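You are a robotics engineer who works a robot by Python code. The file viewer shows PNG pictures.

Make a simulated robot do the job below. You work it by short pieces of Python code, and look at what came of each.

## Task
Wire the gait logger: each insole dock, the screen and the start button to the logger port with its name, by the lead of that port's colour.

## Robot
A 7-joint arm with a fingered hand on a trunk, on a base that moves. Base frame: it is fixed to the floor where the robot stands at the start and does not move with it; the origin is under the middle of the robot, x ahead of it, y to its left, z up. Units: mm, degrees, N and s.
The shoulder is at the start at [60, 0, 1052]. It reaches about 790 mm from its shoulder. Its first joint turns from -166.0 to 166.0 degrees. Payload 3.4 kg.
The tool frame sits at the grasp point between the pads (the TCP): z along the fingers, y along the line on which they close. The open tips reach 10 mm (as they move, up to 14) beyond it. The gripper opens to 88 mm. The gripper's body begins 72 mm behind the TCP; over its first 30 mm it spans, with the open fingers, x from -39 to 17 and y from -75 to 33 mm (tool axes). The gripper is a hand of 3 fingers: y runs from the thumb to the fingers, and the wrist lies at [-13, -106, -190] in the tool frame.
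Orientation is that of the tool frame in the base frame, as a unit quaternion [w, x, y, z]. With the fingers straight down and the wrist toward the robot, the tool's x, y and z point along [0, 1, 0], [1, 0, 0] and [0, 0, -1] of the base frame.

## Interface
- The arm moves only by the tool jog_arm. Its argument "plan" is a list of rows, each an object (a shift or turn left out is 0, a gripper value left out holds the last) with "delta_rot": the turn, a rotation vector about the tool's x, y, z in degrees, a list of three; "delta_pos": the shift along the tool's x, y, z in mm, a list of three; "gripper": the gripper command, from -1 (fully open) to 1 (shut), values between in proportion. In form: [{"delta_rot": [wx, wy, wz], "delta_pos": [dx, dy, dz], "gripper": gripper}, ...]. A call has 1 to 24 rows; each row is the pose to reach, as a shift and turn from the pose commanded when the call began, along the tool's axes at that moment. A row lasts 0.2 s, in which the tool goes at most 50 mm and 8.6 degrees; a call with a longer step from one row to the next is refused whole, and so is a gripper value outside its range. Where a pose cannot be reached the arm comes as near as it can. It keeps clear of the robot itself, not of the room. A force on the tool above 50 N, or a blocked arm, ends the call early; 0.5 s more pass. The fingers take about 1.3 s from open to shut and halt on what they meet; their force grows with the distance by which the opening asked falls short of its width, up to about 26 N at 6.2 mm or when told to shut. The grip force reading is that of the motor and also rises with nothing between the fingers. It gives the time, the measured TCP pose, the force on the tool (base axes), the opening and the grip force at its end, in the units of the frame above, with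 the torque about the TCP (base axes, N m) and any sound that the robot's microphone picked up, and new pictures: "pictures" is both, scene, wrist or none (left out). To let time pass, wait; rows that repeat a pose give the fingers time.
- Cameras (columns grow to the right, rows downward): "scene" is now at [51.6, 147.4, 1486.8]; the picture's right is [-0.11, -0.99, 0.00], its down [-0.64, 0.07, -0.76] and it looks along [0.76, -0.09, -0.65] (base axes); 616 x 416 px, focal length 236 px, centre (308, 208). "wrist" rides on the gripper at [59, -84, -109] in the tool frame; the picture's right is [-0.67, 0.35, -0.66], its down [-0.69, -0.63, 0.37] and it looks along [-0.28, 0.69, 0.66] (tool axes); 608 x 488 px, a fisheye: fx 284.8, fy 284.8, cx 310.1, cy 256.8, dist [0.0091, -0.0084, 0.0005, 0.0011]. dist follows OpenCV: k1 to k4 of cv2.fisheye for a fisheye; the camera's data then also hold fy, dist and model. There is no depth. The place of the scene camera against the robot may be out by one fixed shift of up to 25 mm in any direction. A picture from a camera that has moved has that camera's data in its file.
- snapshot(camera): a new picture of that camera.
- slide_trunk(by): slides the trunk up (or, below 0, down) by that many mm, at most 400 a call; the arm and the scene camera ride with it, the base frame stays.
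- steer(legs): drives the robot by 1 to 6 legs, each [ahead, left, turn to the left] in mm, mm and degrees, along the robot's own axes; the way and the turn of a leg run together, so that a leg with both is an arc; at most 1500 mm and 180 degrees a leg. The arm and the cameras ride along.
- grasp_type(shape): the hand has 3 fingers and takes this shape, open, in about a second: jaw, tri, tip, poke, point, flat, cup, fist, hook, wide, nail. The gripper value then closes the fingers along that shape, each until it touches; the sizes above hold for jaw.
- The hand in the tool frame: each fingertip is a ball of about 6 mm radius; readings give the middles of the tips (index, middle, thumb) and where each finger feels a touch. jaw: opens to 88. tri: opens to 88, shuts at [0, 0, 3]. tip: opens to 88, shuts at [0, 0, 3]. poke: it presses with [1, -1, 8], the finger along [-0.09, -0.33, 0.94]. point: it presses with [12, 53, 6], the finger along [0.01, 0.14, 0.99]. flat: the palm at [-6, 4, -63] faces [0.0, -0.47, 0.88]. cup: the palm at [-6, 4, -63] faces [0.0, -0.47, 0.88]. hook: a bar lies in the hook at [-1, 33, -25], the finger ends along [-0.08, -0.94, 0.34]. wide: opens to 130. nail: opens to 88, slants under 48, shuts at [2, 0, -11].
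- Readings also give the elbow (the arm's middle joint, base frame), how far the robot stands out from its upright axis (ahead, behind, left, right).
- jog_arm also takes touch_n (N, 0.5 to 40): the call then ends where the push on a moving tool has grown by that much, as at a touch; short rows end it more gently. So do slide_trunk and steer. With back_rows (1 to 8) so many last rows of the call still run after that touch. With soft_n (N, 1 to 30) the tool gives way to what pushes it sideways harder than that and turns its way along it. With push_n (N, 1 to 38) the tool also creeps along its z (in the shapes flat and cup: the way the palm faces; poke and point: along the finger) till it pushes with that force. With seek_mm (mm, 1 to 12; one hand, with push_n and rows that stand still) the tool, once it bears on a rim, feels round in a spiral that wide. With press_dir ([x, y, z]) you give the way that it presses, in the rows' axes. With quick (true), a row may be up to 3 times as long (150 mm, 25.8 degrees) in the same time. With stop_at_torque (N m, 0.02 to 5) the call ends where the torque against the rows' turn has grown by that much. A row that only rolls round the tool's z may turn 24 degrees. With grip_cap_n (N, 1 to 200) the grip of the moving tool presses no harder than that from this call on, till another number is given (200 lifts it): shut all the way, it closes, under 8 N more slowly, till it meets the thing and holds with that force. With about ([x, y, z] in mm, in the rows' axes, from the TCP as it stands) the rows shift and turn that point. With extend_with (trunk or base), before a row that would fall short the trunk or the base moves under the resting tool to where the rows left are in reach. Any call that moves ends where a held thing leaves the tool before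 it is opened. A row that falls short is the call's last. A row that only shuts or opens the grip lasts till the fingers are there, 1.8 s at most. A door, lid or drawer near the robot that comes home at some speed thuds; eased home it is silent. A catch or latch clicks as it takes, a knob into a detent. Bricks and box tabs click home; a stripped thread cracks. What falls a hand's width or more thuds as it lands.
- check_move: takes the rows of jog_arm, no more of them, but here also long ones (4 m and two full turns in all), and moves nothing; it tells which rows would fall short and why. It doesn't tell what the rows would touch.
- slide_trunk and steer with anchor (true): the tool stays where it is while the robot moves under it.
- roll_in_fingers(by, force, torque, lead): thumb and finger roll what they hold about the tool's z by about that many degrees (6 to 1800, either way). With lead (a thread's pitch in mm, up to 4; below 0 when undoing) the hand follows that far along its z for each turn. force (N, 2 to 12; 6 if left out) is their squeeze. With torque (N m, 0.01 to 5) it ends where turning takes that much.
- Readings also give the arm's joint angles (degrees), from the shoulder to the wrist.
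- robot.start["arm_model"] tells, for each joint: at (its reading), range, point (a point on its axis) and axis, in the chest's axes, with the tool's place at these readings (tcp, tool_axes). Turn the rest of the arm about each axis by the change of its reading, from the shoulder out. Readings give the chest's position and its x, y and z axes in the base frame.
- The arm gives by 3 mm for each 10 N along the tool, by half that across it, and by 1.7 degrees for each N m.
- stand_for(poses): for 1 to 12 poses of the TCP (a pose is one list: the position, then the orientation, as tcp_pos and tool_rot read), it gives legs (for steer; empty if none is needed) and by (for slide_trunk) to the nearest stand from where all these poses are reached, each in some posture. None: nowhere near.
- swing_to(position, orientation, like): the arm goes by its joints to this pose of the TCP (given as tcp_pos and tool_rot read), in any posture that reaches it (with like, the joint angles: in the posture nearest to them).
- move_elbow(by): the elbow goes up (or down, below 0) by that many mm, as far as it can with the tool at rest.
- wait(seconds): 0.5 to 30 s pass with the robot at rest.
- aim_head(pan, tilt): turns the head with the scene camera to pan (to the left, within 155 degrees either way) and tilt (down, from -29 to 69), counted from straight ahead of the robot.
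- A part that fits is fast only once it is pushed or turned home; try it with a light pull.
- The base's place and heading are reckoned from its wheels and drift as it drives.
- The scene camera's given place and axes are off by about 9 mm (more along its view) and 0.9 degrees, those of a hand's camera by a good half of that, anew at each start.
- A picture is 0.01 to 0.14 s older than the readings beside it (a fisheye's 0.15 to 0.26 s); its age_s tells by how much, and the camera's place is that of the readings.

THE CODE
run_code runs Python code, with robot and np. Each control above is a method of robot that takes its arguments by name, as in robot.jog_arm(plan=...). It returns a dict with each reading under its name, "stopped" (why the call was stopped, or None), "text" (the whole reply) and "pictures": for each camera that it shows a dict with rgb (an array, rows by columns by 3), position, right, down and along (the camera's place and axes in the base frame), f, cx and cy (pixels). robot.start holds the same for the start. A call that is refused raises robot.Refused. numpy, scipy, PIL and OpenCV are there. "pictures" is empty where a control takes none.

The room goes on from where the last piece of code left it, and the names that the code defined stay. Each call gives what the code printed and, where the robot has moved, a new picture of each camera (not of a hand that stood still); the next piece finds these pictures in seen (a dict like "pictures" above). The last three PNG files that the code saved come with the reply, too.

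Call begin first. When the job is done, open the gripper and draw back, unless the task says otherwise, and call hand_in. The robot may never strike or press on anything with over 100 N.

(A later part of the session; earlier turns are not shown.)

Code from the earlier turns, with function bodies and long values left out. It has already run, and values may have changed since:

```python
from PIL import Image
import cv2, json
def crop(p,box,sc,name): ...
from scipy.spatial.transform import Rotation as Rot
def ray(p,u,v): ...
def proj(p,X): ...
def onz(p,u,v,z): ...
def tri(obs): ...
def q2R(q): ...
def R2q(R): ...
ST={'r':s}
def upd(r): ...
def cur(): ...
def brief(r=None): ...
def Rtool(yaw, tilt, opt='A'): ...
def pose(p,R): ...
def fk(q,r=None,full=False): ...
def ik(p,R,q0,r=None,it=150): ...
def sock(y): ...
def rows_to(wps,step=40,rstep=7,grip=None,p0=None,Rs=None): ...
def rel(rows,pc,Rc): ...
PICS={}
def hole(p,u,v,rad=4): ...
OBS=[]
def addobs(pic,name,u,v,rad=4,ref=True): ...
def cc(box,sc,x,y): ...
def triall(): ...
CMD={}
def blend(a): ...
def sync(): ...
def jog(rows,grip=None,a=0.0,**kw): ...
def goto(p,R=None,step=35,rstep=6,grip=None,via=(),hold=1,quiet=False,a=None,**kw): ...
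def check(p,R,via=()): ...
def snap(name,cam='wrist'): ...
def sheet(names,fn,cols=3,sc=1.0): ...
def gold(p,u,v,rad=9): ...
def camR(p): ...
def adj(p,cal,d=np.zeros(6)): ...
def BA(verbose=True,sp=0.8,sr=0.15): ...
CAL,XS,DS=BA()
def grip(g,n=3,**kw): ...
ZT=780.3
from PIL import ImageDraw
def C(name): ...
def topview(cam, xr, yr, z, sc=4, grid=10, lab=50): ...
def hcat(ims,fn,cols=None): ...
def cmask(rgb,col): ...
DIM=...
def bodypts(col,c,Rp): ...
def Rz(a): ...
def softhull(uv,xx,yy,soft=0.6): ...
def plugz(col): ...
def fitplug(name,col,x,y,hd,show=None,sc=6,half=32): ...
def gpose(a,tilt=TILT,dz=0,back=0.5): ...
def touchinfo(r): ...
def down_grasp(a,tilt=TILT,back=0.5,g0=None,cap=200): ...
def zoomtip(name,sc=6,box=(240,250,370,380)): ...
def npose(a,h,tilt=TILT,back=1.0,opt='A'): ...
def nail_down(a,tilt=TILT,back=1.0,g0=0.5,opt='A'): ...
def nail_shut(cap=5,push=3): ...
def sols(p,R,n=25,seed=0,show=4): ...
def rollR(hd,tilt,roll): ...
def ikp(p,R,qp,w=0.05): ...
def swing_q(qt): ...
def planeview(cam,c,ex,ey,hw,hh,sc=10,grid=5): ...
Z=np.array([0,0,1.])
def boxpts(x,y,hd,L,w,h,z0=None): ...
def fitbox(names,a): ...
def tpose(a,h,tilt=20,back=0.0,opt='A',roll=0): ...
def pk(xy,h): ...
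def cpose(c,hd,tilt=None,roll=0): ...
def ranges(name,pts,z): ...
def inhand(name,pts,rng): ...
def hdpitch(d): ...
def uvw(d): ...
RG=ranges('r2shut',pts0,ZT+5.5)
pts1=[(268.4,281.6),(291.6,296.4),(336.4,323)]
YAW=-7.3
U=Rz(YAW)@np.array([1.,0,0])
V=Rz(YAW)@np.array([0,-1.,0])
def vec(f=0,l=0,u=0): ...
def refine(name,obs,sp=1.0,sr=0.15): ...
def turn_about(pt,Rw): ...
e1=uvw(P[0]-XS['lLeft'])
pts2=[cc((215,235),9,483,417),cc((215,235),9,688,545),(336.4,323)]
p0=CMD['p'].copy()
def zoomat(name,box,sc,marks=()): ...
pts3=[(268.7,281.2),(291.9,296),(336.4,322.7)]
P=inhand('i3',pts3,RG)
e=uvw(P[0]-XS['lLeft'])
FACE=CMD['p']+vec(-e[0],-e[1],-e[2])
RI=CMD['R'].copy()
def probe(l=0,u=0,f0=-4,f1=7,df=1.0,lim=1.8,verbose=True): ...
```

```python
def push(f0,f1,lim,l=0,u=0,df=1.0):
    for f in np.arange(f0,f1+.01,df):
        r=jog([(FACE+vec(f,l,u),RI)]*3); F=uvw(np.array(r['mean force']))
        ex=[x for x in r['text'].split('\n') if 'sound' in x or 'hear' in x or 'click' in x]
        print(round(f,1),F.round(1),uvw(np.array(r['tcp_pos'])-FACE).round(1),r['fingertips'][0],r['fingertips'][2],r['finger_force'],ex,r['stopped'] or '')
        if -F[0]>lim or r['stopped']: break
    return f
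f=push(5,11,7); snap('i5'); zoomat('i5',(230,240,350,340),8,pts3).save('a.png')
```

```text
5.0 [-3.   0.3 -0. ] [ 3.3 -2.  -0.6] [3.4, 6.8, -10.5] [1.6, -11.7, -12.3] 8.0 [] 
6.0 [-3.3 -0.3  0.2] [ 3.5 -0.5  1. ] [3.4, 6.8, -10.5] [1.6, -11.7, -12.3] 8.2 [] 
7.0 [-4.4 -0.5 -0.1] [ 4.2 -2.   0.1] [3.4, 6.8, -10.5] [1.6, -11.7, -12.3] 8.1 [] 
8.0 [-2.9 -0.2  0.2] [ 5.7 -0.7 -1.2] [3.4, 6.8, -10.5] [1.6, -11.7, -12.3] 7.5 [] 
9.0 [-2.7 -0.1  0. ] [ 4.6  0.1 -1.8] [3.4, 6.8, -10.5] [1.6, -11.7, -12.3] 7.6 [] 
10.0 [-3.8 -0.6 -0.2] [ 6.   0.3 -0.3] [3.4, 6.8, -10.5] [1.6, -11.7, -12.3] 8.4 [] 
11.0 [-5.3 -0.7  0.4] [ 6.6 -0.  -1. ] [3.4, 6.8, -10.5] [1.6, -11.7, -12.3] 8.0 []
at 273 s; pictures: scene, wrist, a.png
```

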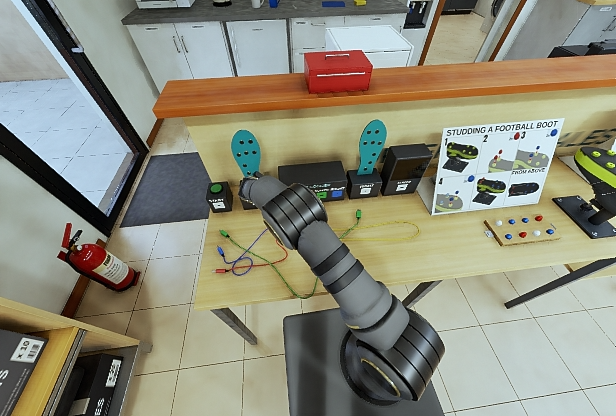

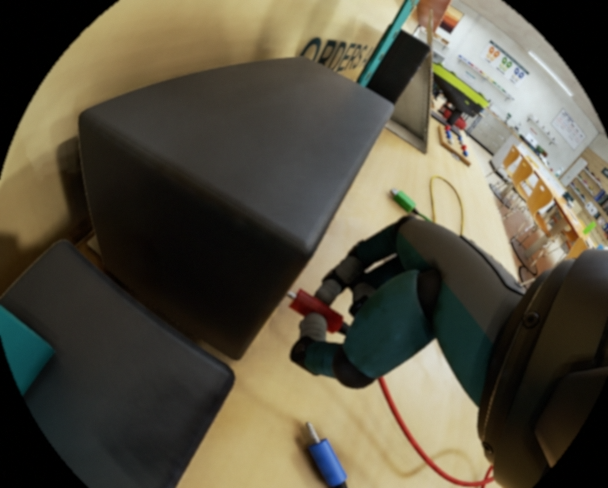

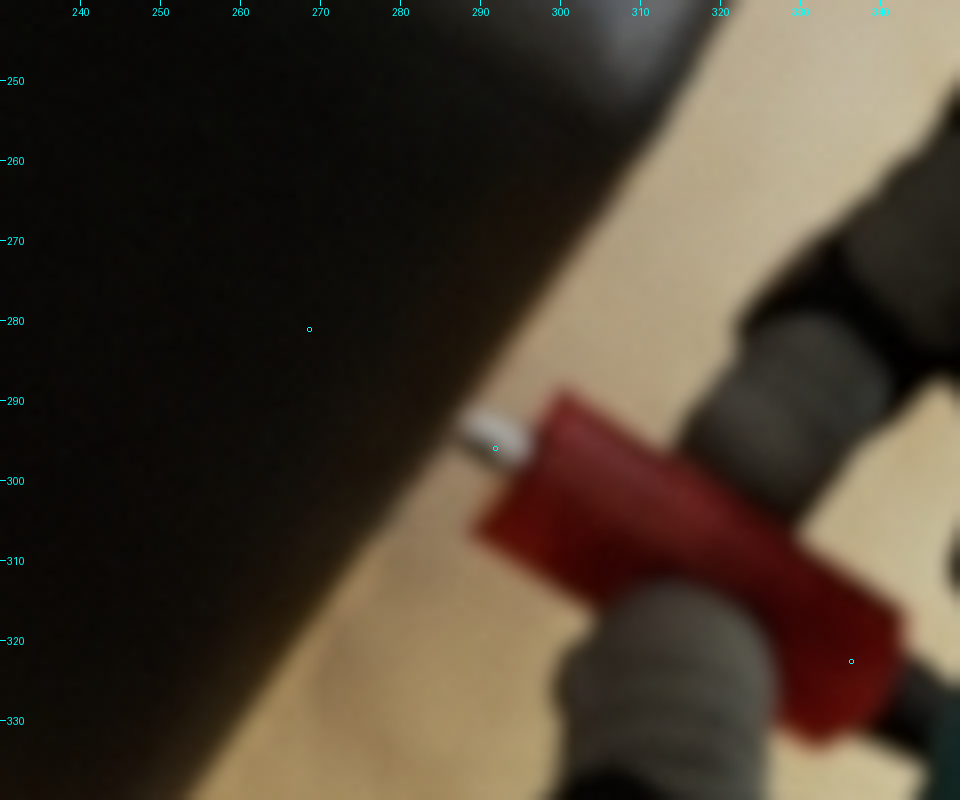

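```python
r=grip(1.0,2,grip_cap_n=10)
f=push(12,22,9); snap('i6'); zoomat('i6',(250,250,370,350),8,pts3).save('a.png')
```

```text
12.0 [-7.  -1.2  0.2] [ 7.2 -0.9 -1.4] [4.2, 6.6, -11.2] [1.6, -11.7, -12.3] 9.9 [] 
13.0 [-7.7 -1.  -0.4] [ 7.5 -0.6 -0.9] [4.2, 6.6, -11.2] [1.6, -11.7, -12.3] 10.5 [] 
14.0 [-9.5 -0.5  0.4] [ 9.  -1.8 -0.3] [4.2, 6.6, -11.2] [1.6, -11.7, -12.3] 10.4 []
at 276 s; pictures: scene, wrist, a.png
```

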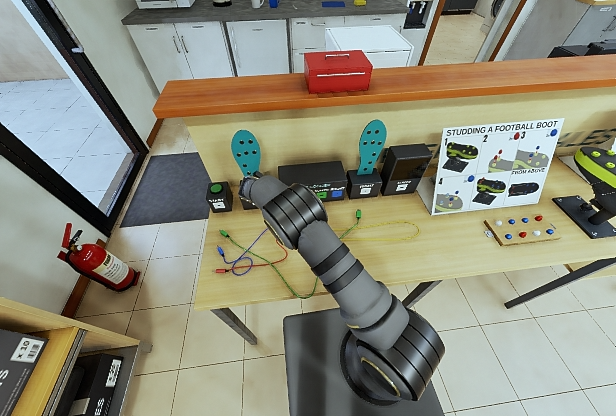

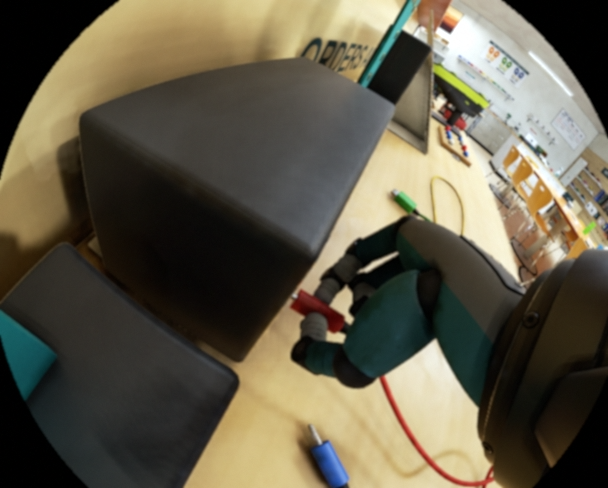

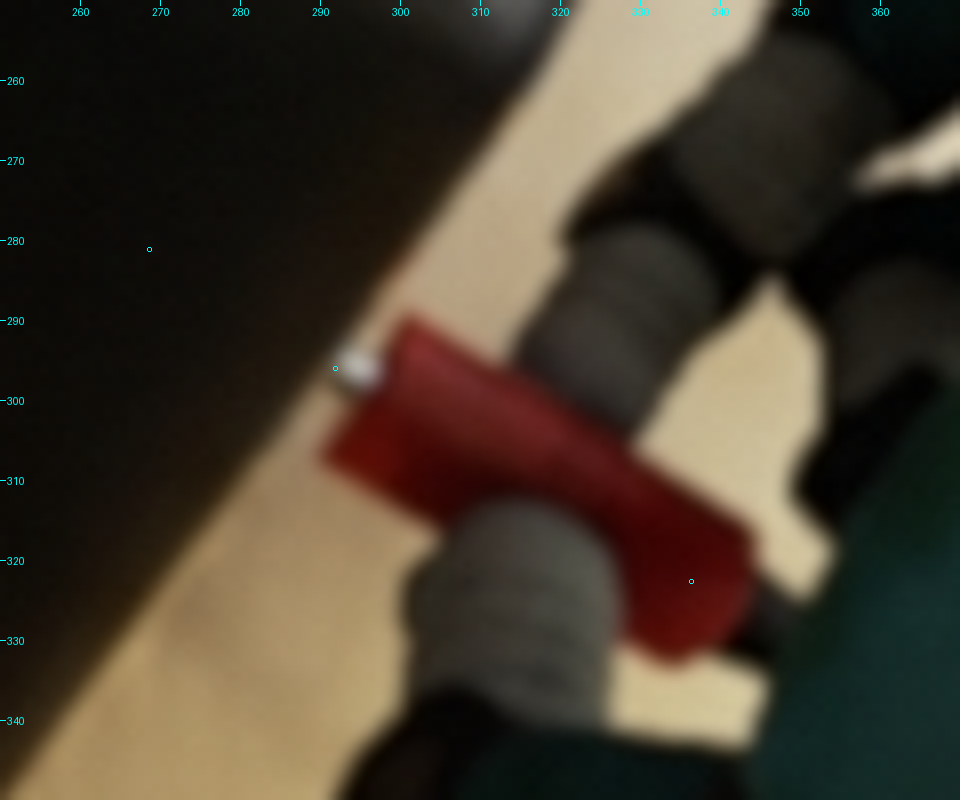

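```python
for n,uv in [('i4',(293,296.7)),('i5',(295.2,298)),('i6',(296.3,298.5))]:
    print(n,uvw(inhand(n,[uv],[148.2])[0]-XS['lLeft']),uvw(C(n)['position']-XS['lLeft']))
r=grip(1.0,2,grip_cap_n=14)
f=push(15,26,14.5); snap('i7'); zoomat('i7',(250,250,370,350),8,pts3).save('a.png'); print(ST['r']['text'])
```

```text
i4 [-11.43  -1.28   1.27] [ -1.87  85.34 121.14]
i5 [-6.95  0.29  2.1 ] [  3.8   86.66 122.06]
i6 [-4.97 -0.92  2.18] [  6.22  85.78 121.85]
15.0 [-8.1 -1.4  0.6] [ 9.4 -1.9 -0.4] [3.1, 7.2, -9.7] [3.2, -10.2, -11.9] 13.8 [] 
16.0 [-10.3  -1.3   0.4] [ 9.9 -1.4 -1.4] [3.1, 7.2, -9.7] [3.2, -10.2, -11.9] 13.7 [] 
17.0 [-11.9  -1.1  -0.6] [11.1 -1.2 -0.7] [3.1, 7.2, -9.7] [3.2, -10.2, -11.9] 14.0 [] 
18.0 [-9.3 -0.8  0.4] [13.5 -0.4 -0.8] [3.1, 7.2, -9.7] [4.7, -11.4, -11.2] 14.2 ['heard: snap'] 
19.0 [-9.3 -1.1  0.1] [13.6 -0.3 -0.9] [3.1, 7.2, -9.7] [4.7, -11.4, -11.2] 13.5 [] 
20.0 [-10.4  -0.7   0.2] [14.9 -0.7 -0.4] [3.1, 7.2, -9.7] [4.7, -11.4, -11.2] 13.8 [] 
21.0 [-11.7  -1.8  -0.7] [14.8 -1.2  0.7] [3.1, 7.2, -9.7] [4.7, -11.4, -11.2] 13.4 [] 
22.0 [-12.4  -0.8   0.4] [16.6 -0.8  0.7] [3.1, 7.2, -9.7] [3.8, -12.7, -11.8] 14.1 [] 
23.0 [-12.8  -1.    0.4] [15.2 -1.3  0.4] [3.1, 7.2, -9.7] [4.5, -10.5, -12.1] 13.9 [] 
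24.0 [-12.5  -0.5   0.4] [15.7 -1.4  0.4] [3.1, 7.2, -9.7] [4.6, -11.6, -12.1] 13.8 [] 
25.0 [-20.6  -2.9   2.3] [21.6 -0.9 -0.1] [3.1, 7.2, -9.7] [2.9, -10.4, -11.6] 13.3 [] 
time_s: 285.0
tcp_pos: [804.2, 67.0, 814.6]
tool_rot: [0.012, 0.983, -0.064, 0.172]
ft_force: [-25.2, 0.5, 3.3]
mean force: [-24.26, 0.54, 2.73]
torque: [0.01, -0.17, -0.16]
gripper_width: 6.0
finger_force: 14.1
shape: nail
fingertips: [[3.1, 7.2, -9.7], [-6.4, -0.7, -48.9], [2.5, -10.9, -12.8]]
touch: [[5.5, 3.3, -7.1], -, [2.1, -6.8, -10.8]]
joint angles: [-34.4, 60.5, -10.9, 67.8, 143.9, -62.4, -33.3]
elbow: [490.6, 100.4, 1147.1]
trunk travel left (down, up): [-525.0, 65.0]
robot x, y, heading: [214.3, -1.8, -6.0]
stands out: [614.0, 264.0, 299.0, 268.0]
chest position: [210.6, -0.9, 1050.1]
chest axes: [[0.9946, -0.1039, 0.003], [0.1039, 0.9946, -0.0007], [-0.0029, 0.001, 1.0]]
head pan, tilt: [-8.0, 52.0]
at 285 s; pictures: scene, wrist, a.png
```

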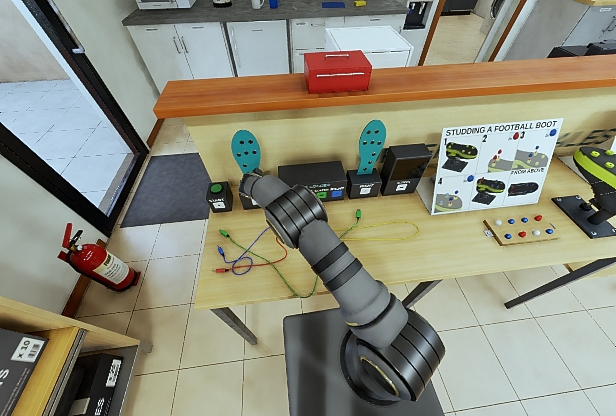

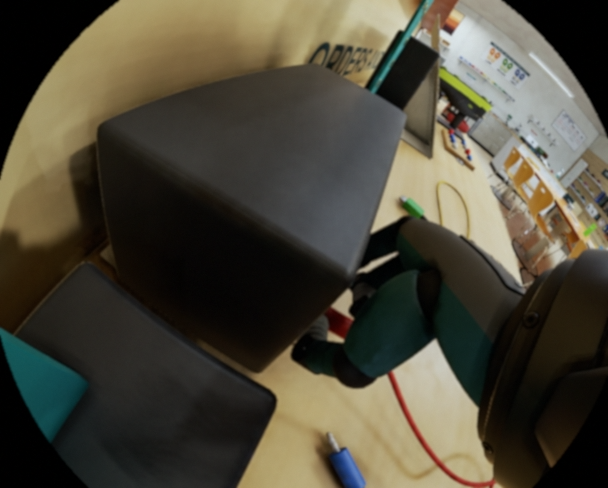

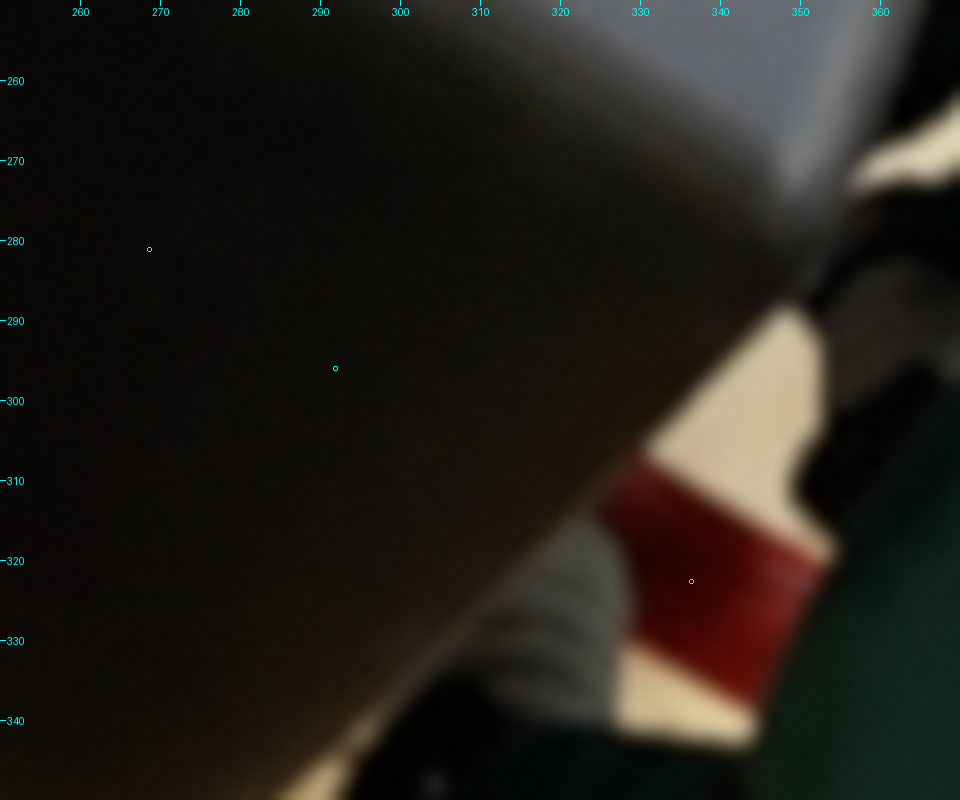

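```python
r=jog([(FACE+vec(20,0,0),RI)]*2); print(uvw(np.array(r['ft_force'])),uvw(np.array(r['tcp_pos'])-FACE))
r=grip(0.45,3); print(uvw(np.array(r['ft_force'])),touchinfo(r))
r=goto(FACE+vec(12,0,0),RI,step=3,quiet=True); print(uvw(np.array(r['ft_force'])),touchinfo(r))
r=goto(FACE+vec(5,0,35),RI,step=6,quiet=True,touch_n=4); print(r['stopped'])
r=goto(FACE+vec(-50,0,70),RI,step=15,quiet=True)
r=goto([725,20,850],Rtool(35,20)); snap('c1')
u,v=proj(C('c1'),XS['lLeft']).astype(int)
zoomat('c1',(u-90,v-70,u+110,v+90),5,[proj(C('c1'),XS[k]) for k in('lLeft','lStart','dLeft')]).save('a.png')
```

```text
[-9.94 -2.68  4.7 ] [21.53 -1.04 -0.31]
[-0.75  1.11 -0.2 ] ['fingertips: [[1.9, 18.8, -9.6], [-7.4, -3.1, -39.3], [2.4, -18.7, -11.2]]']
[ 1.2   0.05 -0.1 ] ['fingertips: [[1.2, 17.7, -9.5], [-7.4, -3.1, -39.3], [2.4, -18.7, -11.2]]', 'touch: [-, [-10.4, 0.6, -20.2], -]']
None
t 295.4 tcp [727.9, 17.9, 849.7] q [-0.05, 0.939, 0.299, 0.165] F [-0.6, 0.2, -0.4] T [0.01, 0.01, 0.02] w 24.7 ff 0.1 stop None
   err [ 2.9 -2.1 -0.3] [-0.3 -0.   0.3] J [-40.4, 28.5, -24.4, 121.8, 95.4, -17.4, -23.1] elb [405.5, 63.6, 1266.9]
at 296 s; pictures: scene, wrist, a.png
```

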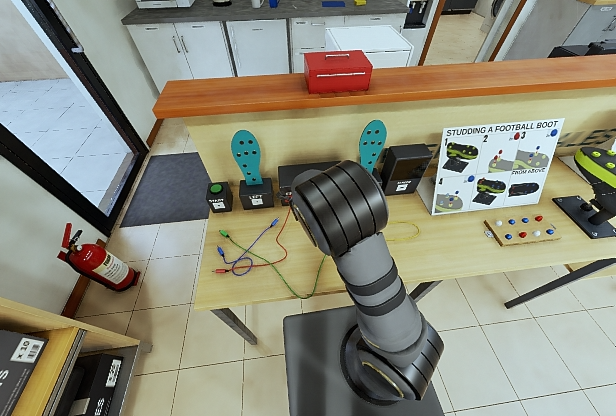

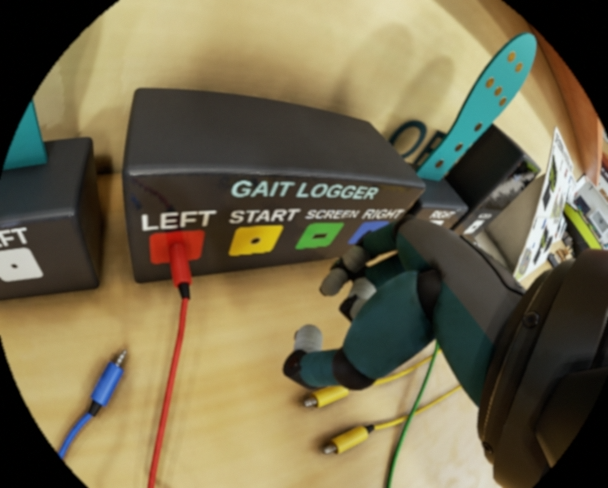

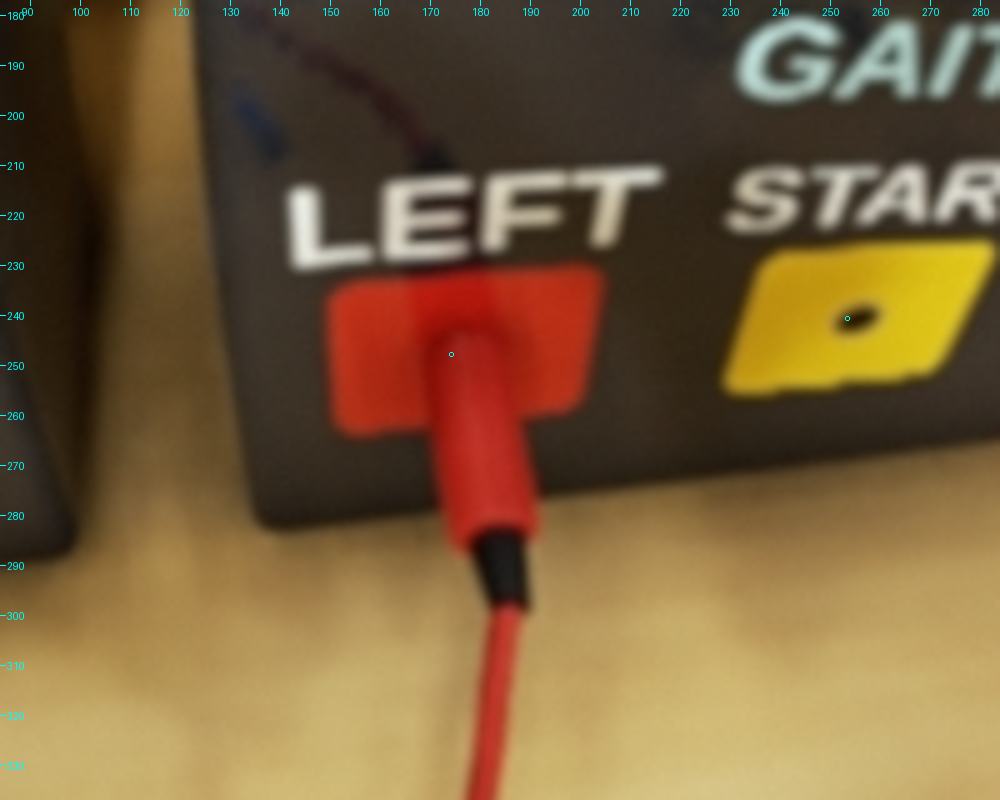

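```python
DIM['g']=dict(L=27,w=15.8,h=10.2,pin=9)
r=goto([665,-120,870],Rtool(20,20),quiet=True); snap('hg0')
ag,im=fitplug('hg0','g',700,-170,-15); print(ag)
r=goto(*npose(ag,48,22,back=30),grip=0.35); snap('hg')
ag,im2=fitplug('hg','g',*ag); print(ag)
hcat([im,im2],'a.png')
```

```text
[ 705.1  -163.11  -24.21]
t 300.6 tcp [681.8, -151.5, 817.1] q [0.041, 0.96, -0.206, 0.184] F [-0.4, -0.8, 0.3] T [-0.03, -0.01, -0.01] w 27.7 ff 0.0 stop None
   err [ 2.   0.2 -0.3] [-0.   0.3 -0. ] J [-24.8, 40.5, -23.4, 110.7, 134.4, -39.9, -19.8] elb [462.0, 42.5, 1227.5]
[ 701.93 -163.87  -25.07]
at 301 s; pictures: scene, wrist, a.png
```

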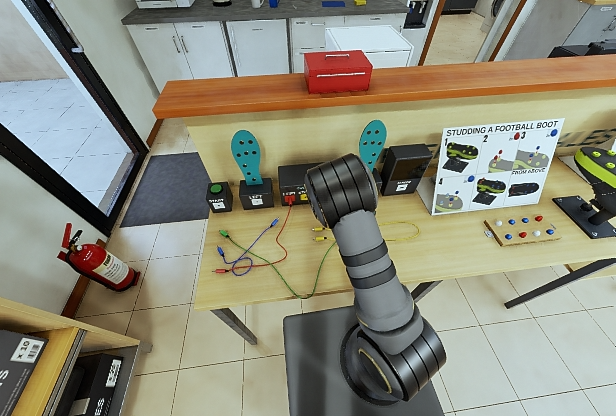

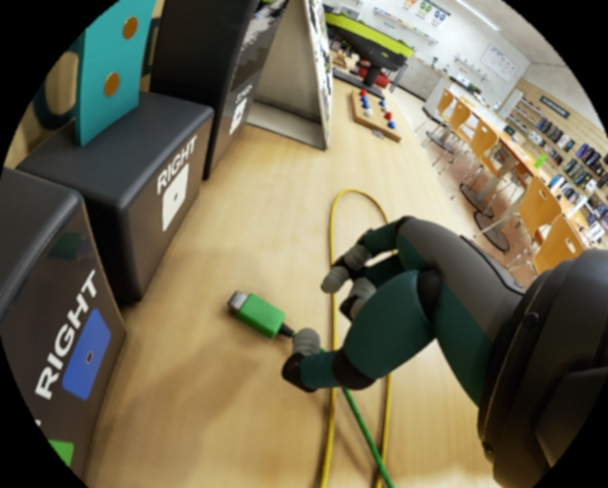

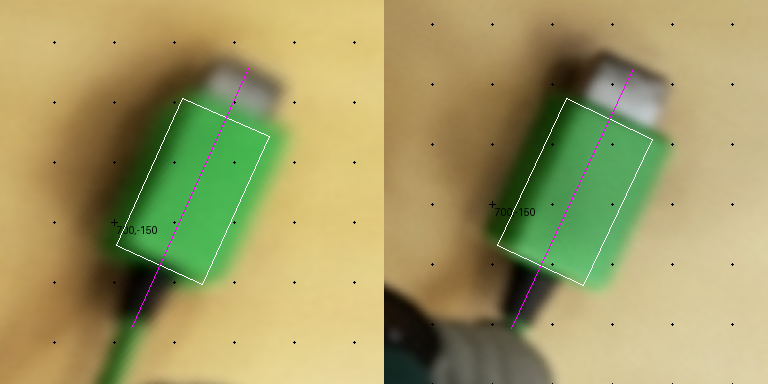

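```python
wp=[p for p in PICS.values() if 'cp' in p and p.get('model')=='fisheye']
CT=np.mean([p['R'].T@(p['position']-p['tcp']) for p in wp],0); CR=Rot.from_matrix(np.array([p['R'].T@camR(p) for p in wp])).mean().as_matrix(); print(CT)
def cmd_off(name):
    p=PICS[name]; Rc=p['cR']@CR
    return np.r_[p['cp']+p['cR']@CT-p['position'],np.degrees(Rot.from_matrix(Rc@camR(p).T).as_rotvec())]
print(cmd_off('hg'),cmd_off('hg0'))
DS['hg']=0.6*cmd_off('hg'); ag,im2=fitplug('hg','g',*ag); print(ag)
TILT=20
t=check(*cpose(XS['dScr']-14*U,YAW),via=[npose(ag,6,TILT),cpose([690,-170,850],-20),cpose([685,-330,850],YAW),cpose(XS['dScr']-70*U,YAW)])
if 'every row' in t:
    r=nail_down(ag,TILT,2.5,g0=0.38); snap('pre')
    if not r['stopped']:
        r=nail_shut(); snap('shut'); PICS['g1shut']=PICS['shut']
        r=goto(CMD['p']+[0,0,24],None,step=6); print(touchinfo(r))
        if not r['stopped']:
            r=grip(1.0,4,grip_cap_n=9); brief(); print(touchinfo(r))
        snap('held')
        hcat([zoomtip(n,4,(250,250,380,380)) for n in('pre','shut','held')],'a.png')
```

```text
[  58.8   -83.93 -109.81]
[-0.65 -0.79 -0.48 -0.03 -0.11 -0.03] [-2.3  -0.37  0.36  0.03  0.11 -0.06]
[ 701.74 -164.23  -25.11]
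every row is in reach
fingertips at the last pose, as now bent (base frame): [[741.0, -369.0, 824.0], [727.0, -344.0, 848.0], [747.0, -328.0, 825.0]]
down to h 6.5 F [-0.14, 0.02, 2.52] ['fingertips: [[1.5, 19.7, -10.2], [-7.0, -3.3, -40.0], [1.4, -20.0, -10.8]]', 'touch: [-, [-10.4, 7.9, -20.4], -]'] [703.7, -164.6, 777.0] 27.7
t 311.4 tcp [704.4, -163.3, 776.2] q [0.037, 0.962, -0.211, 0.171] F [0.0, 1.4, 3.4] T [-0.01, -0.04, -0.02] w 13.4 ff 5.0 stop None
['fingertips: [[2.8, 11.4, -9.9], [-7.0, -2.4, -47.1], [2.4, -14.9, -11.2]]', 'touch: [[1.7, 6.6, -8.8], -, [0.9, -10.8, -10.4]]']
t 313.3 tcp [702.5, -164.7, 799.9] q [0.038, 0.961, -0.214, 0.17] F [0.9, 0.0, 0.0] T [-0.04, 0.02, -0.01] w 13.9 ff 3.1 stop None
   err [-1.9 -1.4 -0.3] [-0.   0.1 -0.4] J [-18.8, 46.2, -19.7, 102.2, 136.5, -41.8, -24.0] elb [480.8, 25.0, 1211.3]
['fingertips: [[2.5, 10.7, -10.7], [-7.2, -3.4, -44.9], [1.6, -15.4, -12.0]]', 'touch: [[2.5, 7.0, -10.0], -, [2.4, -10.5, -11.2]]']
t 314.1 tcp [702.6, -164.6, 799.9] q [0.038, 0.961, -0.214, 0.172] F [-0.4, -0.3, 0.0] T [0.03, 0.02, 0.02] w 13.8 ff 4.6 stop None
['fingertips: [[3.5, 11.5, -9.8], [-7.2, -3.5, -46.6], [1.6, -15.4, -12.0]]', 'touch: [[2.0, 6.4, -9.4], -, [2.6, -11.2, -11.1]]']
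at 315 s; pictures: scene, wrist, a.png
```

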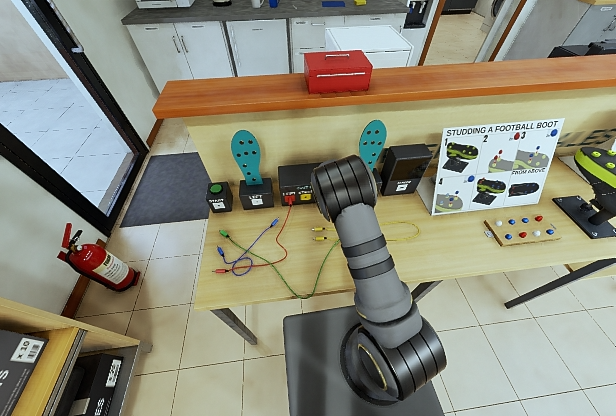

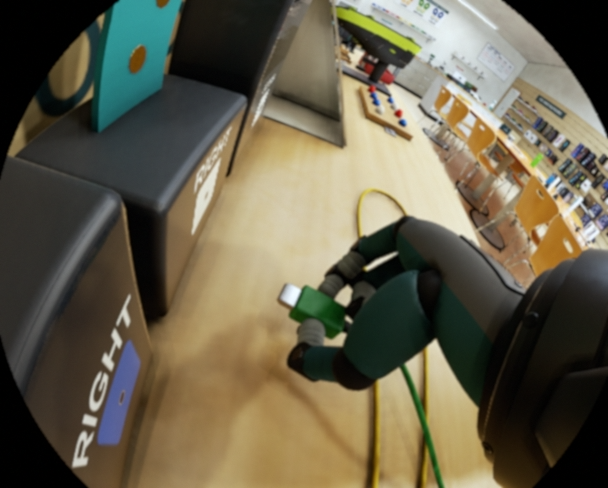

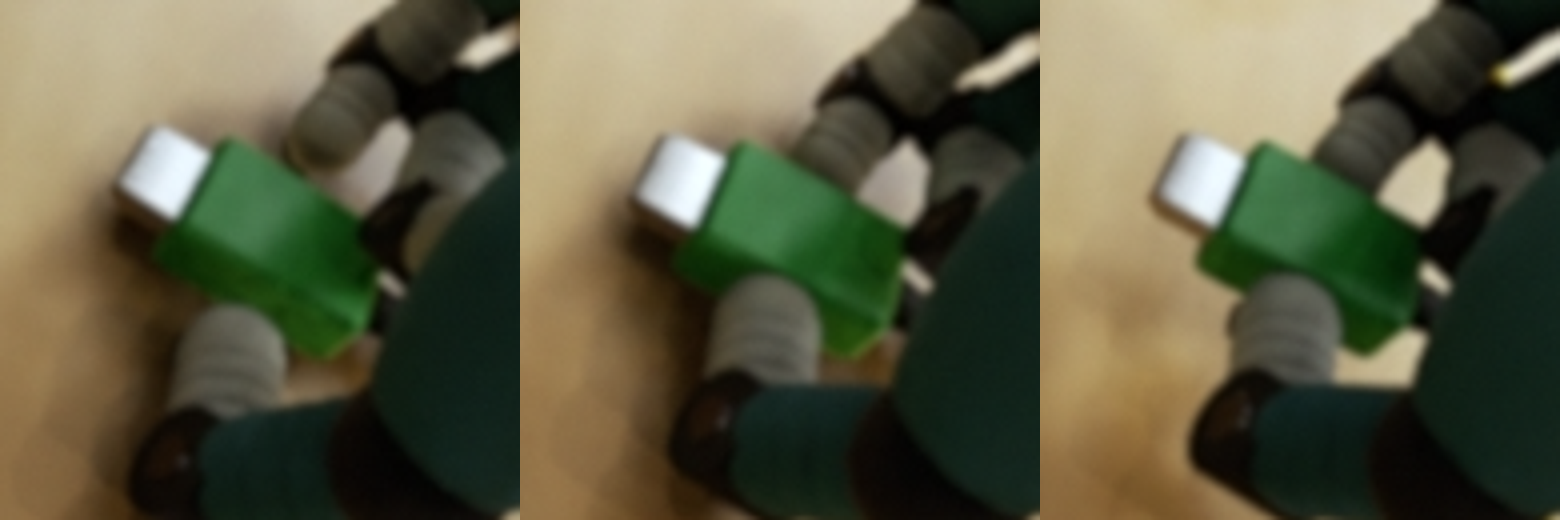

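```python
r=goto(*cpose(XS['dScr']-70*U,YAW),via=[cpose([690,-170,845],-20),cpose([680,-320,845],YAW)],step=14,rstep=3,quiet=True)
r=goto(*cpose(XS['dScr']-58*U,YAW),step=4); print(touchinfo(r)); snap('j1')
hcat([zoomat('g1shut',(265,270,355,350),7),zoomat('j1',(265,270,355,350),7)],'a.png')
zoomat('j1',(170,190,310,330),7,[proj(C('j1'),XS['dScr'])]).save('b.png')
```

```text
t 320.4 tcp [700.4, -344.1, 812.2] q [0.012, 0.983, -0.063, 0.171] F [0.8, 0.0, 0.0] T [0.04, 0.0, 0.01] w 13.9 ff 4.3 stop None
   err [-0.1  0.2 -2.2] [-0.1  0.3 -0.1] J [7.4, 47.3, -22.0, 97.0, 122.0, -16.5, -47.0] elb [477.3, -68.8, 1200.5]
['fingertips: [[3.2, 11.6, -10.1], [-7.2, -3.5, -46.6], [2.5, -14.7, -11.1]]', 'touch: [[1.8, 7.3, -9.6], -, [1.5, -10.8, -11.7]]']
at 321 s; pictures: scene, wrist, a.png, b.png
```

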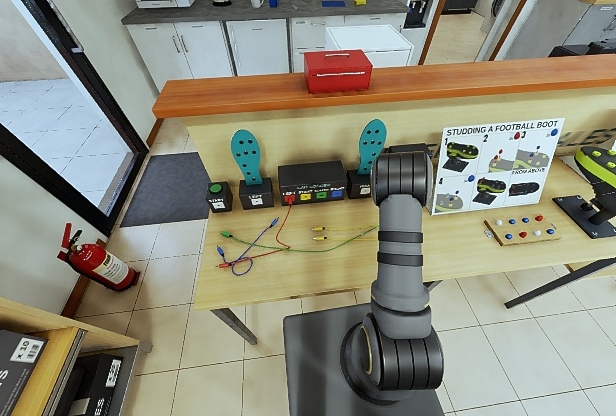

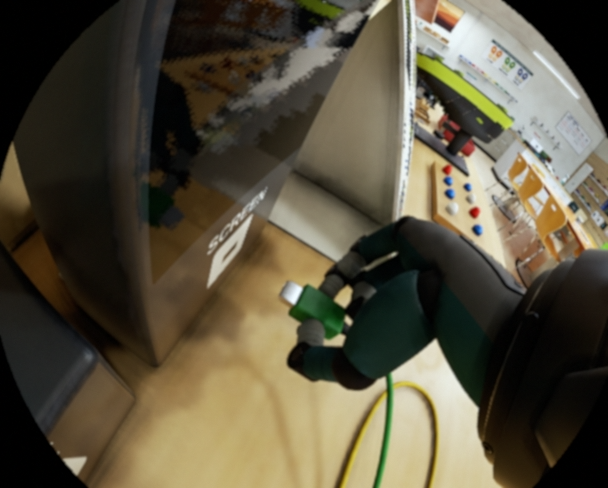

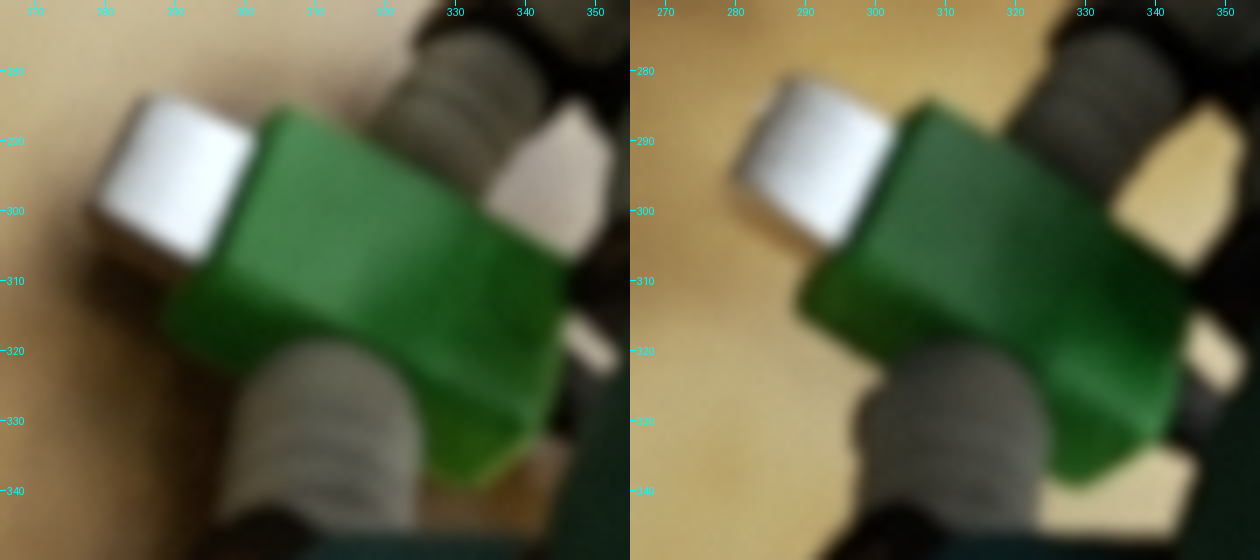

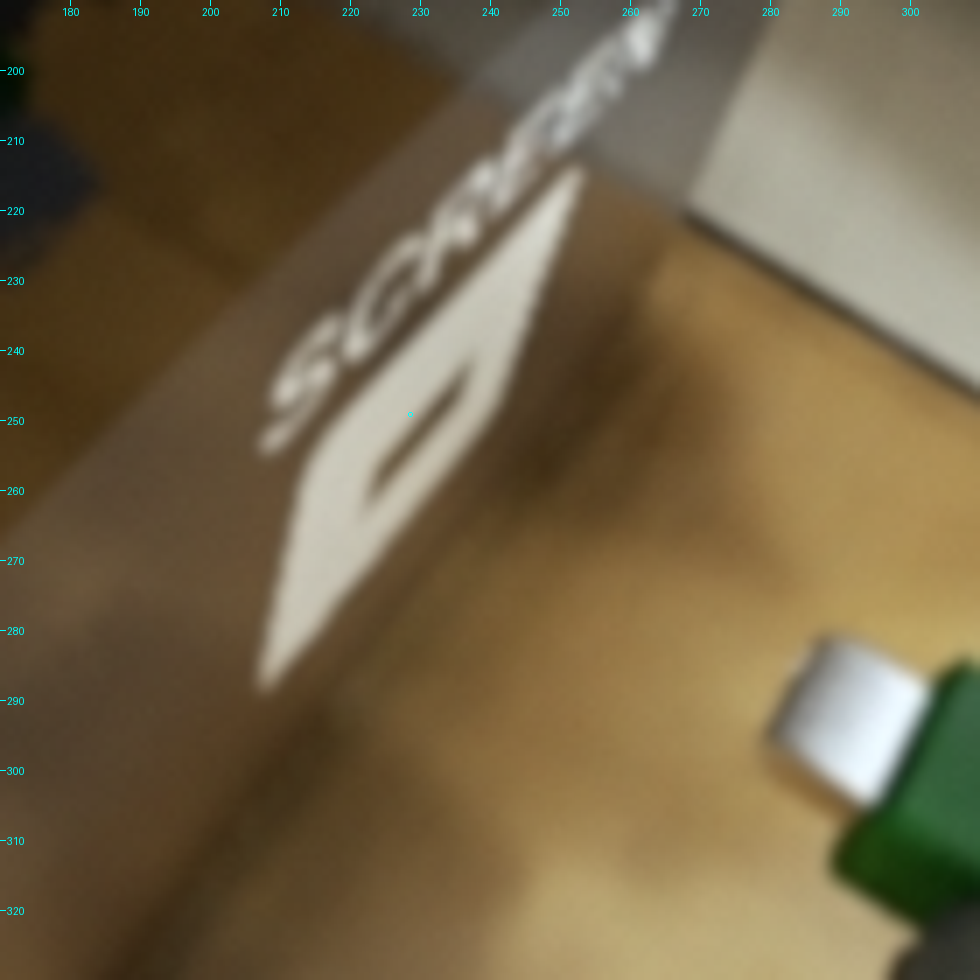

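```python
cand=[('rel3','dScr'),('rel3','dRight'),('rel3','lRight'),('m5','dRight'),('m5','lRight'),('m5','lScr'),('hg','dScr'),('hg','dRight'),('hg','lRight'),('hg0','dScr'),('hg0','dRight'),('hg0','lRight'),('hg0','lScr'),('j1','dScr'),('c1','lStart'),('c1','lScr'),('c1','dLeft'),('c1','dScr'),('gc1','dStart'),('gc1','dLeft'),('hy1','dLeft'),('hy1','lLeft'),('hy1','lStart'),('hy1','dStart')]
ims=[];DET={}
for pic,n in cand:
    cam=adj(PICS[pic],CAL); u,v=proj(cam,XS[n])
    if not(10<u<598 and 10<v<478): continue
    # rectify on the face plane and find the dark centre there
    im=planeview(cam,XS[n],V,Z,14,14,6,grid=0); g=np.asarray(im).astype(float).max(2)
    yy,xx=np.mgrid[0:g.shape[0],0:g.shape[1]]+.5
    bg=cv2.morphologyEx(g,cv2.MORPH_CLOSE,cv2.getStructuringElement(cv2.MORPH_ELLIPSE,(71,71))); d=(bg-g)*(np.hypot(xx-84,yy-84)<66)
    m=d>0.5*d.max(); nl,lab=cv2.connectedComponents(m.astype(np.uint8)); m=lab==lab.flat[d.argmax()]
    cx,cy=(d*m*xx).sum()/(d*m).sum(),(d*m*yy).sum()/(d*m).sum()
    DET[pic,n]=proj(cam,XS[n]+V*(cx/6-14)+Z*(14-cy/6))
    dr=ImageDraw.Draw(im); dr.ellipse([cx-3,cy-3,cx+3,cy+3],outline=(255,0,255)); dr.text((2,2),pic+' '+n,fill=(0,255,255)); ims.append(im)
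hcat(ims,'a.png',8)
```

```text
at 321 s; pictures: a.png
```

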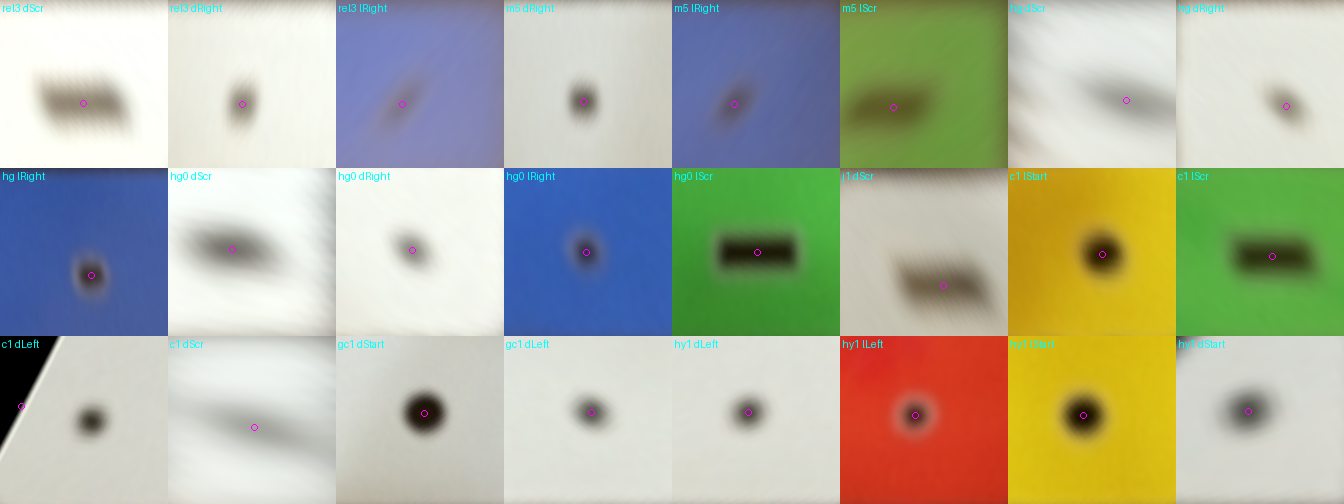

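```python
bad={('hg','dScr'),('c1','dLeft'),('c1','dScr'),('m5','lScr')}
PICS['hgA']=PICS['hg'];PICS['hg0A']=PICS['hg0'];PICS['c1A']=PICS['c1'];PICS['j1A']=PICS['j1']
ren={'hg':'hgA','hg0':'hg0A','c1':'c1A','j1':'j1A'}
for (pic,n),uv in DET.items():
    if (pic,n) not in bad: OBS.append((ren.get(pic,pic),n,float(uv[0]),float(uv[1])))
OBS+= [('i1','lLeft',225.4,250.4),('i1','dLeft',74.4,443.1),('i3','lLeft',235.2,256.9),('i3','lStart',282.2,201.4),('i3','dLeft',88.1,461.8)]
CAL,XS,D_=BA(); DS=dict(D_); DS['j1']=DS['j1A']
Xs=np.array([XS[k] for k in('dStart','dLeft','lLeft','lStart','lScr','lRight','dRight','dScr')]); print([uvw(x-XS['lLeft']).round(1) for x in Xs])
ptsA=[(278.8,298.5),(286.8,283),(293.8,307),(301.3,289.5)]
RG=ranges('g1shut',ptsA,ZT+5.1+2.25); P=inhand('g1shut',ptsA,RG); print(RG,P,hdpitch(P[0]+P[1]-P[2]-P[3]),np.linalg.norm(P[0]-P[1]),np.linalg.norm(P[2]-P[3]))
ptsB=[(279.8,295.3),(288,280.3),(294.7,304.8),(303,287.8)]
P=inhand('j1',ptsB,RG); tip=(P[0]+P[1])/2-2.25*Z; print(uvw(tip-XS['dScr']),hdpitch(P[0]+P[1]-P[2]-P[3]),hdpitch(P[3]-P[2]))
```

```text
cal [ -3.49  -4.31 -10.52   0.52   0.08  -0.43] sd [0.67 0.62 0.9  0.11 0.1  0.1 ]
dLeft [824.21 185.87 825.07] [0.7  0.64 1.06]
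dRight [ 772.71 -211.46  826.3 ] [0.6  0.51 0.94]
dScr [ 754.52 -349.87  826.58] [0.76 1.17 1.31]
dStart [842.41 320.04 824.29] [1.06 0.76 1.23]
iL1 [872.09 179.67 890.2 ] [1.15 0.71 1.12]
iL2 [873.38 191.68 920.38] [1.17 0.72 1.11]
iL3 [874.09 197.64 955.36] [1.22 0.73 1.1 ]
iR1 [ 820.54 -217.73  891.24] [0.83 0.61 1.  ]
iR2 [ 819.19 -229.69  921.27] [0.86 0.64 1.01]
iR3 [ 818.41 -235.67  956.4 ] [0.91 0.67 1.03]
lLeft [809.09  68.69 825.34] [0.6  0.56 0.98]
lRight [ 786.61 -104.27  825.87] [0.59 0.47 0.89]
lScr [794.41 -46.61 825.37] [0.62 0.5  0.98]
lStart [801.73  11.08 825.41] [0.58 0.51 0.96]
c1A [ 0.42  0.53  0.03  0.03 -0.04  0.07]
gc1 [-0.17 -0.08 -0.36  0.03  0.04 -0.01]
hg0A [-0.57  0.17  0.56 -0.04  0.02 -0.08]
hgA [ 0.39 -0.17 -0.04  0.   -0.03  0.01]
hy1 [-0.16 -0.52 -0.27 -0.13  0.06 -0.03]
i1 [-0.04  0.9  -0.31  0.08  0.01  0.02]
i3 [ 0.14  0.41  0.06  0.07 -0.02 -0.06]
j1A [ 0.1  -0.25  0.21 -0.03 -0.01  0.  ]
m5 [ 0.27  0.08 -0.33 -0.   -0.01 -0.03]
r1 [-0.05 -0.39  0.04 -0.04 -0.   -0.08]
rel3 [-0.12 -0.14  0.55 -0.   -0.01  0.01]
v10 [-0.27  0.12  0.27 -0.01  0.03  0.05]
v11 [ 0.61 -0.11  0.29 -0.06 -0.09  0.03]
v12 [-0.22 -0.04  0.61 -0.02 -0.05 -0.04]
v2 [-0.33  0.17 -0.22 -0.06  0.07  0.06]
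v3 [ 0.73 -0.42  0.7  -0.04 -0.19  0.02]
v4 [-0.04  1.8  -0.16  0.13  0.03  0.22]
v5 [ 0.19 -0.   -0.42  0.16  0.08 -0.06]
v6 [-0.07 -0.45 -0.47  0.02  0.02 -0.02]
v7 [-0.27 -0.84 -0.03 -0.06  0.   -0.07]
v8 [-0.46 -0.18 -0.64  0.    0.09 -0.02]
rms 0.08399674975308553 []
[array([  1.1, 253.5,  -1.1]), array([  0.1, 118.2,  -0.3]), array([ 0., -0.,  0.]), array([  0. , -58.1,   0.1]), array([   0.1, -116.2,    0. ]), array([  -0.3, -174.4,    0.5]), array([  -0.5, -282.5,    1. ]), array([  -0.9, -422.1,    1.2])]
[144.81375560218405, 151.34273297855526, 145.4119214109939, 152.5243346256297] [[ 726.7  -165.41  787.65]
 [ 722.52 -175.77  787.65]
 [ 718.63 -162.03  787.65]
 [ 714.3  -173.47  787.65]] (np.float64(-19.229762526471788), np.float64(0.0)) 11.166308886104552 12.22867459737761
[-33.98   0.62  -2.84] (np.float64(-4.221865915340033), np.float64(0.9288815916276206)) (np.float64(-95.7701864245793), np.float64(0.6544682891299332))
at 321 s; pictures: none, as the robot has not moved
```

```python
def dethole(pic,n,show=True):
    cam=adj(PICS[pic],CAL); im=planeview(cam,XS[n],V,Z,16,16,6,grid=0); g=np.asarray(im).astype(float).max(2)
    yy,xx=np.mgrid[0:g.shape[0],0:g.shape[1]]+.5
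    bg=cv2.morphologyEx(g,cv2.MORPH_CLOSE,cv2.getStructuringElement(cv2.MORPH_ELLIPSE,(71,71))); d=(bg-g)*(np.hypot(xx-96,yy-96)<78)
    m=d>0.5*d.max(); nl,lab=cv2.connectedComponents(m.astype(np.uint8)); m=lab==lab.flat[d.argmax()]
    cx,cy=(d*m*xx).sum()/(d*m).sum(),(d*m*yy).sum()/(d*m).sum()
    dr=ImageDraw.Draw(im); dr.ellipse([cx-3,cy-3,cx+3,cy+3],outline=(255,0,255))
    return proj(cam,XS[n]+V*(cx/6-16)+Z*(16-cy/6)),im
r=goto(CMD['p']+vec(4,-0.6,2.8),None,step=3,quiet=True)
r=goto(CMD['p']+vec(8,0,0),None,step=3); snap('j2')
uv,im=dethole('j2','dScr'); print(uv)
zoomat('j2',(210,210,350,340),7,[uv]+ptsB).save('a.png')
refine('j2',dict(dScr=uv),sp=0.8)
P=inhand('j2',ptsB,RG); tip=(P[0]+P[1])/2-2.25*Z; e=uvw(tip-XS['dScr']); print(e)
```

```text
t 322.7 tcp [709.8, -346.4, 816.0] q [0.012, 0.983, -0.064, 0.171] F [0.3, 0.6, 0.5] T [-0.01, 0.0, -0.02] w 13.9 ff 3.9 stop None
   err [-2.5  0.1 -1.2] [-0.1  0.3 -0.2] J [9.6, 47.8, -19.0, 93.9, 123.6, -19.0, -50.0] elb [475.1, -77.0, 1201.5]
[247.13 266.65]
refine [ 0.06  0.34 -0.25  0.04 -0.    0.01] [-0.1  0.1]
[-22.25   0.17  -0.34]
at 323 s; pictures: scene, wrist, a.png
```

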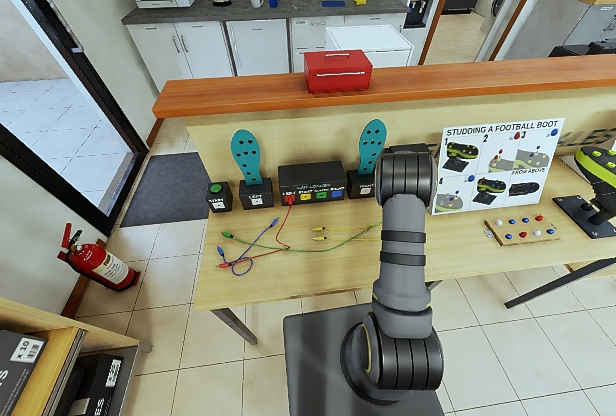

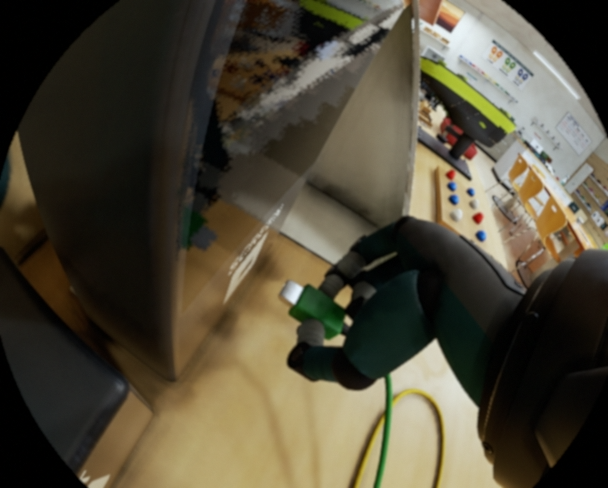

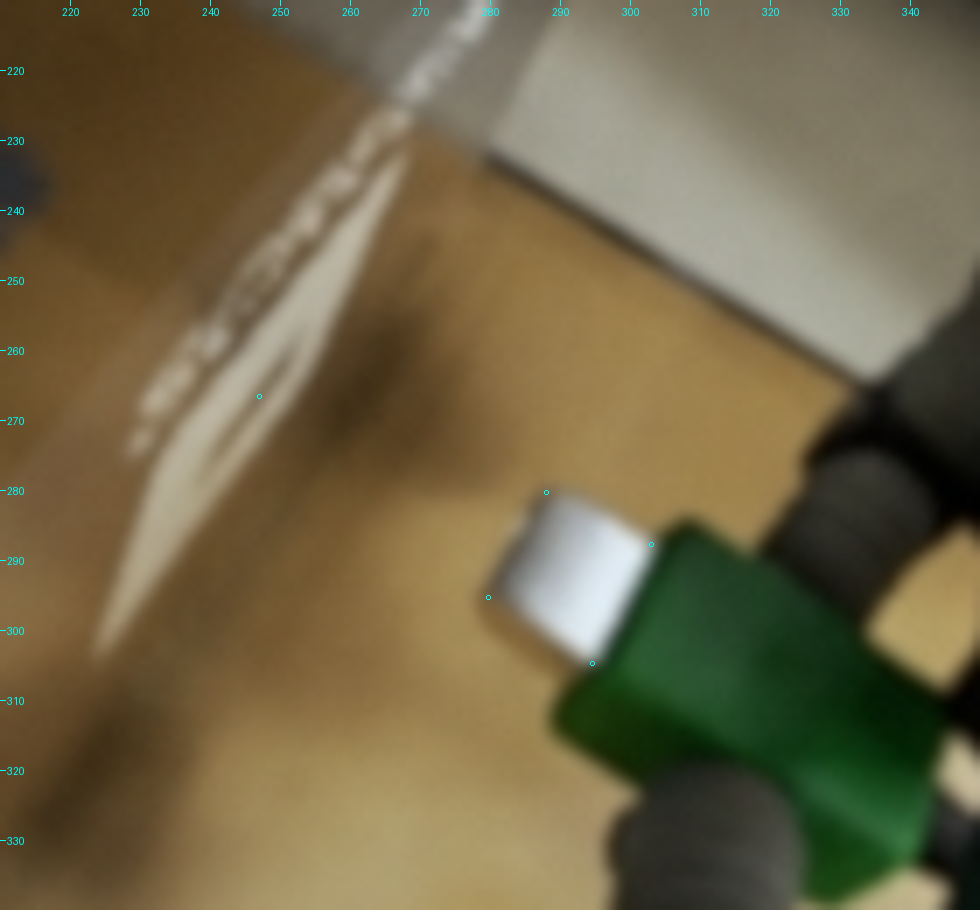

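```python
FACE=CMD['p']+vec(-e[0],-e[1],-e[2]); RI=CMD['R'].copy()
log=probe(f0=-4,f1=7,lim=2.2); snap('j3'); zoomat('j3',(240,250,360,350),8,ptsB).save('a.png')
P=inhand('j3',ptsB,RG); print(uvw((P[0]+P[1])/2-2.25*Z-XS['dScr']))
```

```text
-3.0 [-0.4 -0.   0. ] [-2.7  0.9 -0.9] [2.2, 12.4, -9.8] [0.4, -14.7, -12.4]
-2.0 [ 0.1  0.2 -0. ] [-2.6  0.8 -0.4] [2.2, 12.4, -9.8] [0.4, -14.7, -12.4]
-1.0 [-0.1  0.5 -0.2] [-0.7  0.5 -0.5] [2.2, 12.4, -9.8] [0.4, -14.7, -12.4]
0.0 [ 0.2 -0.5  0.4] [-0.2  0.4 -1.1] [2.2, 12.4, -9.8] [0.4, -14.7, -12.4]
1.0 [-1.1 -0.1 -0.5] [-1.   0.5 -0.8] [2.6, 11.6, -9.8] [0.8, -14.6, -11.2]
2.0 [-2.7  0.  -0.5] [-0.6  1.1 -0.5] [2.6, 11.6, -9.8] [0.8, -14.6, -11.2]
[ 1.07 -0.34  0.71]
at 331 s; pictures: scene, wrist, a.png
```

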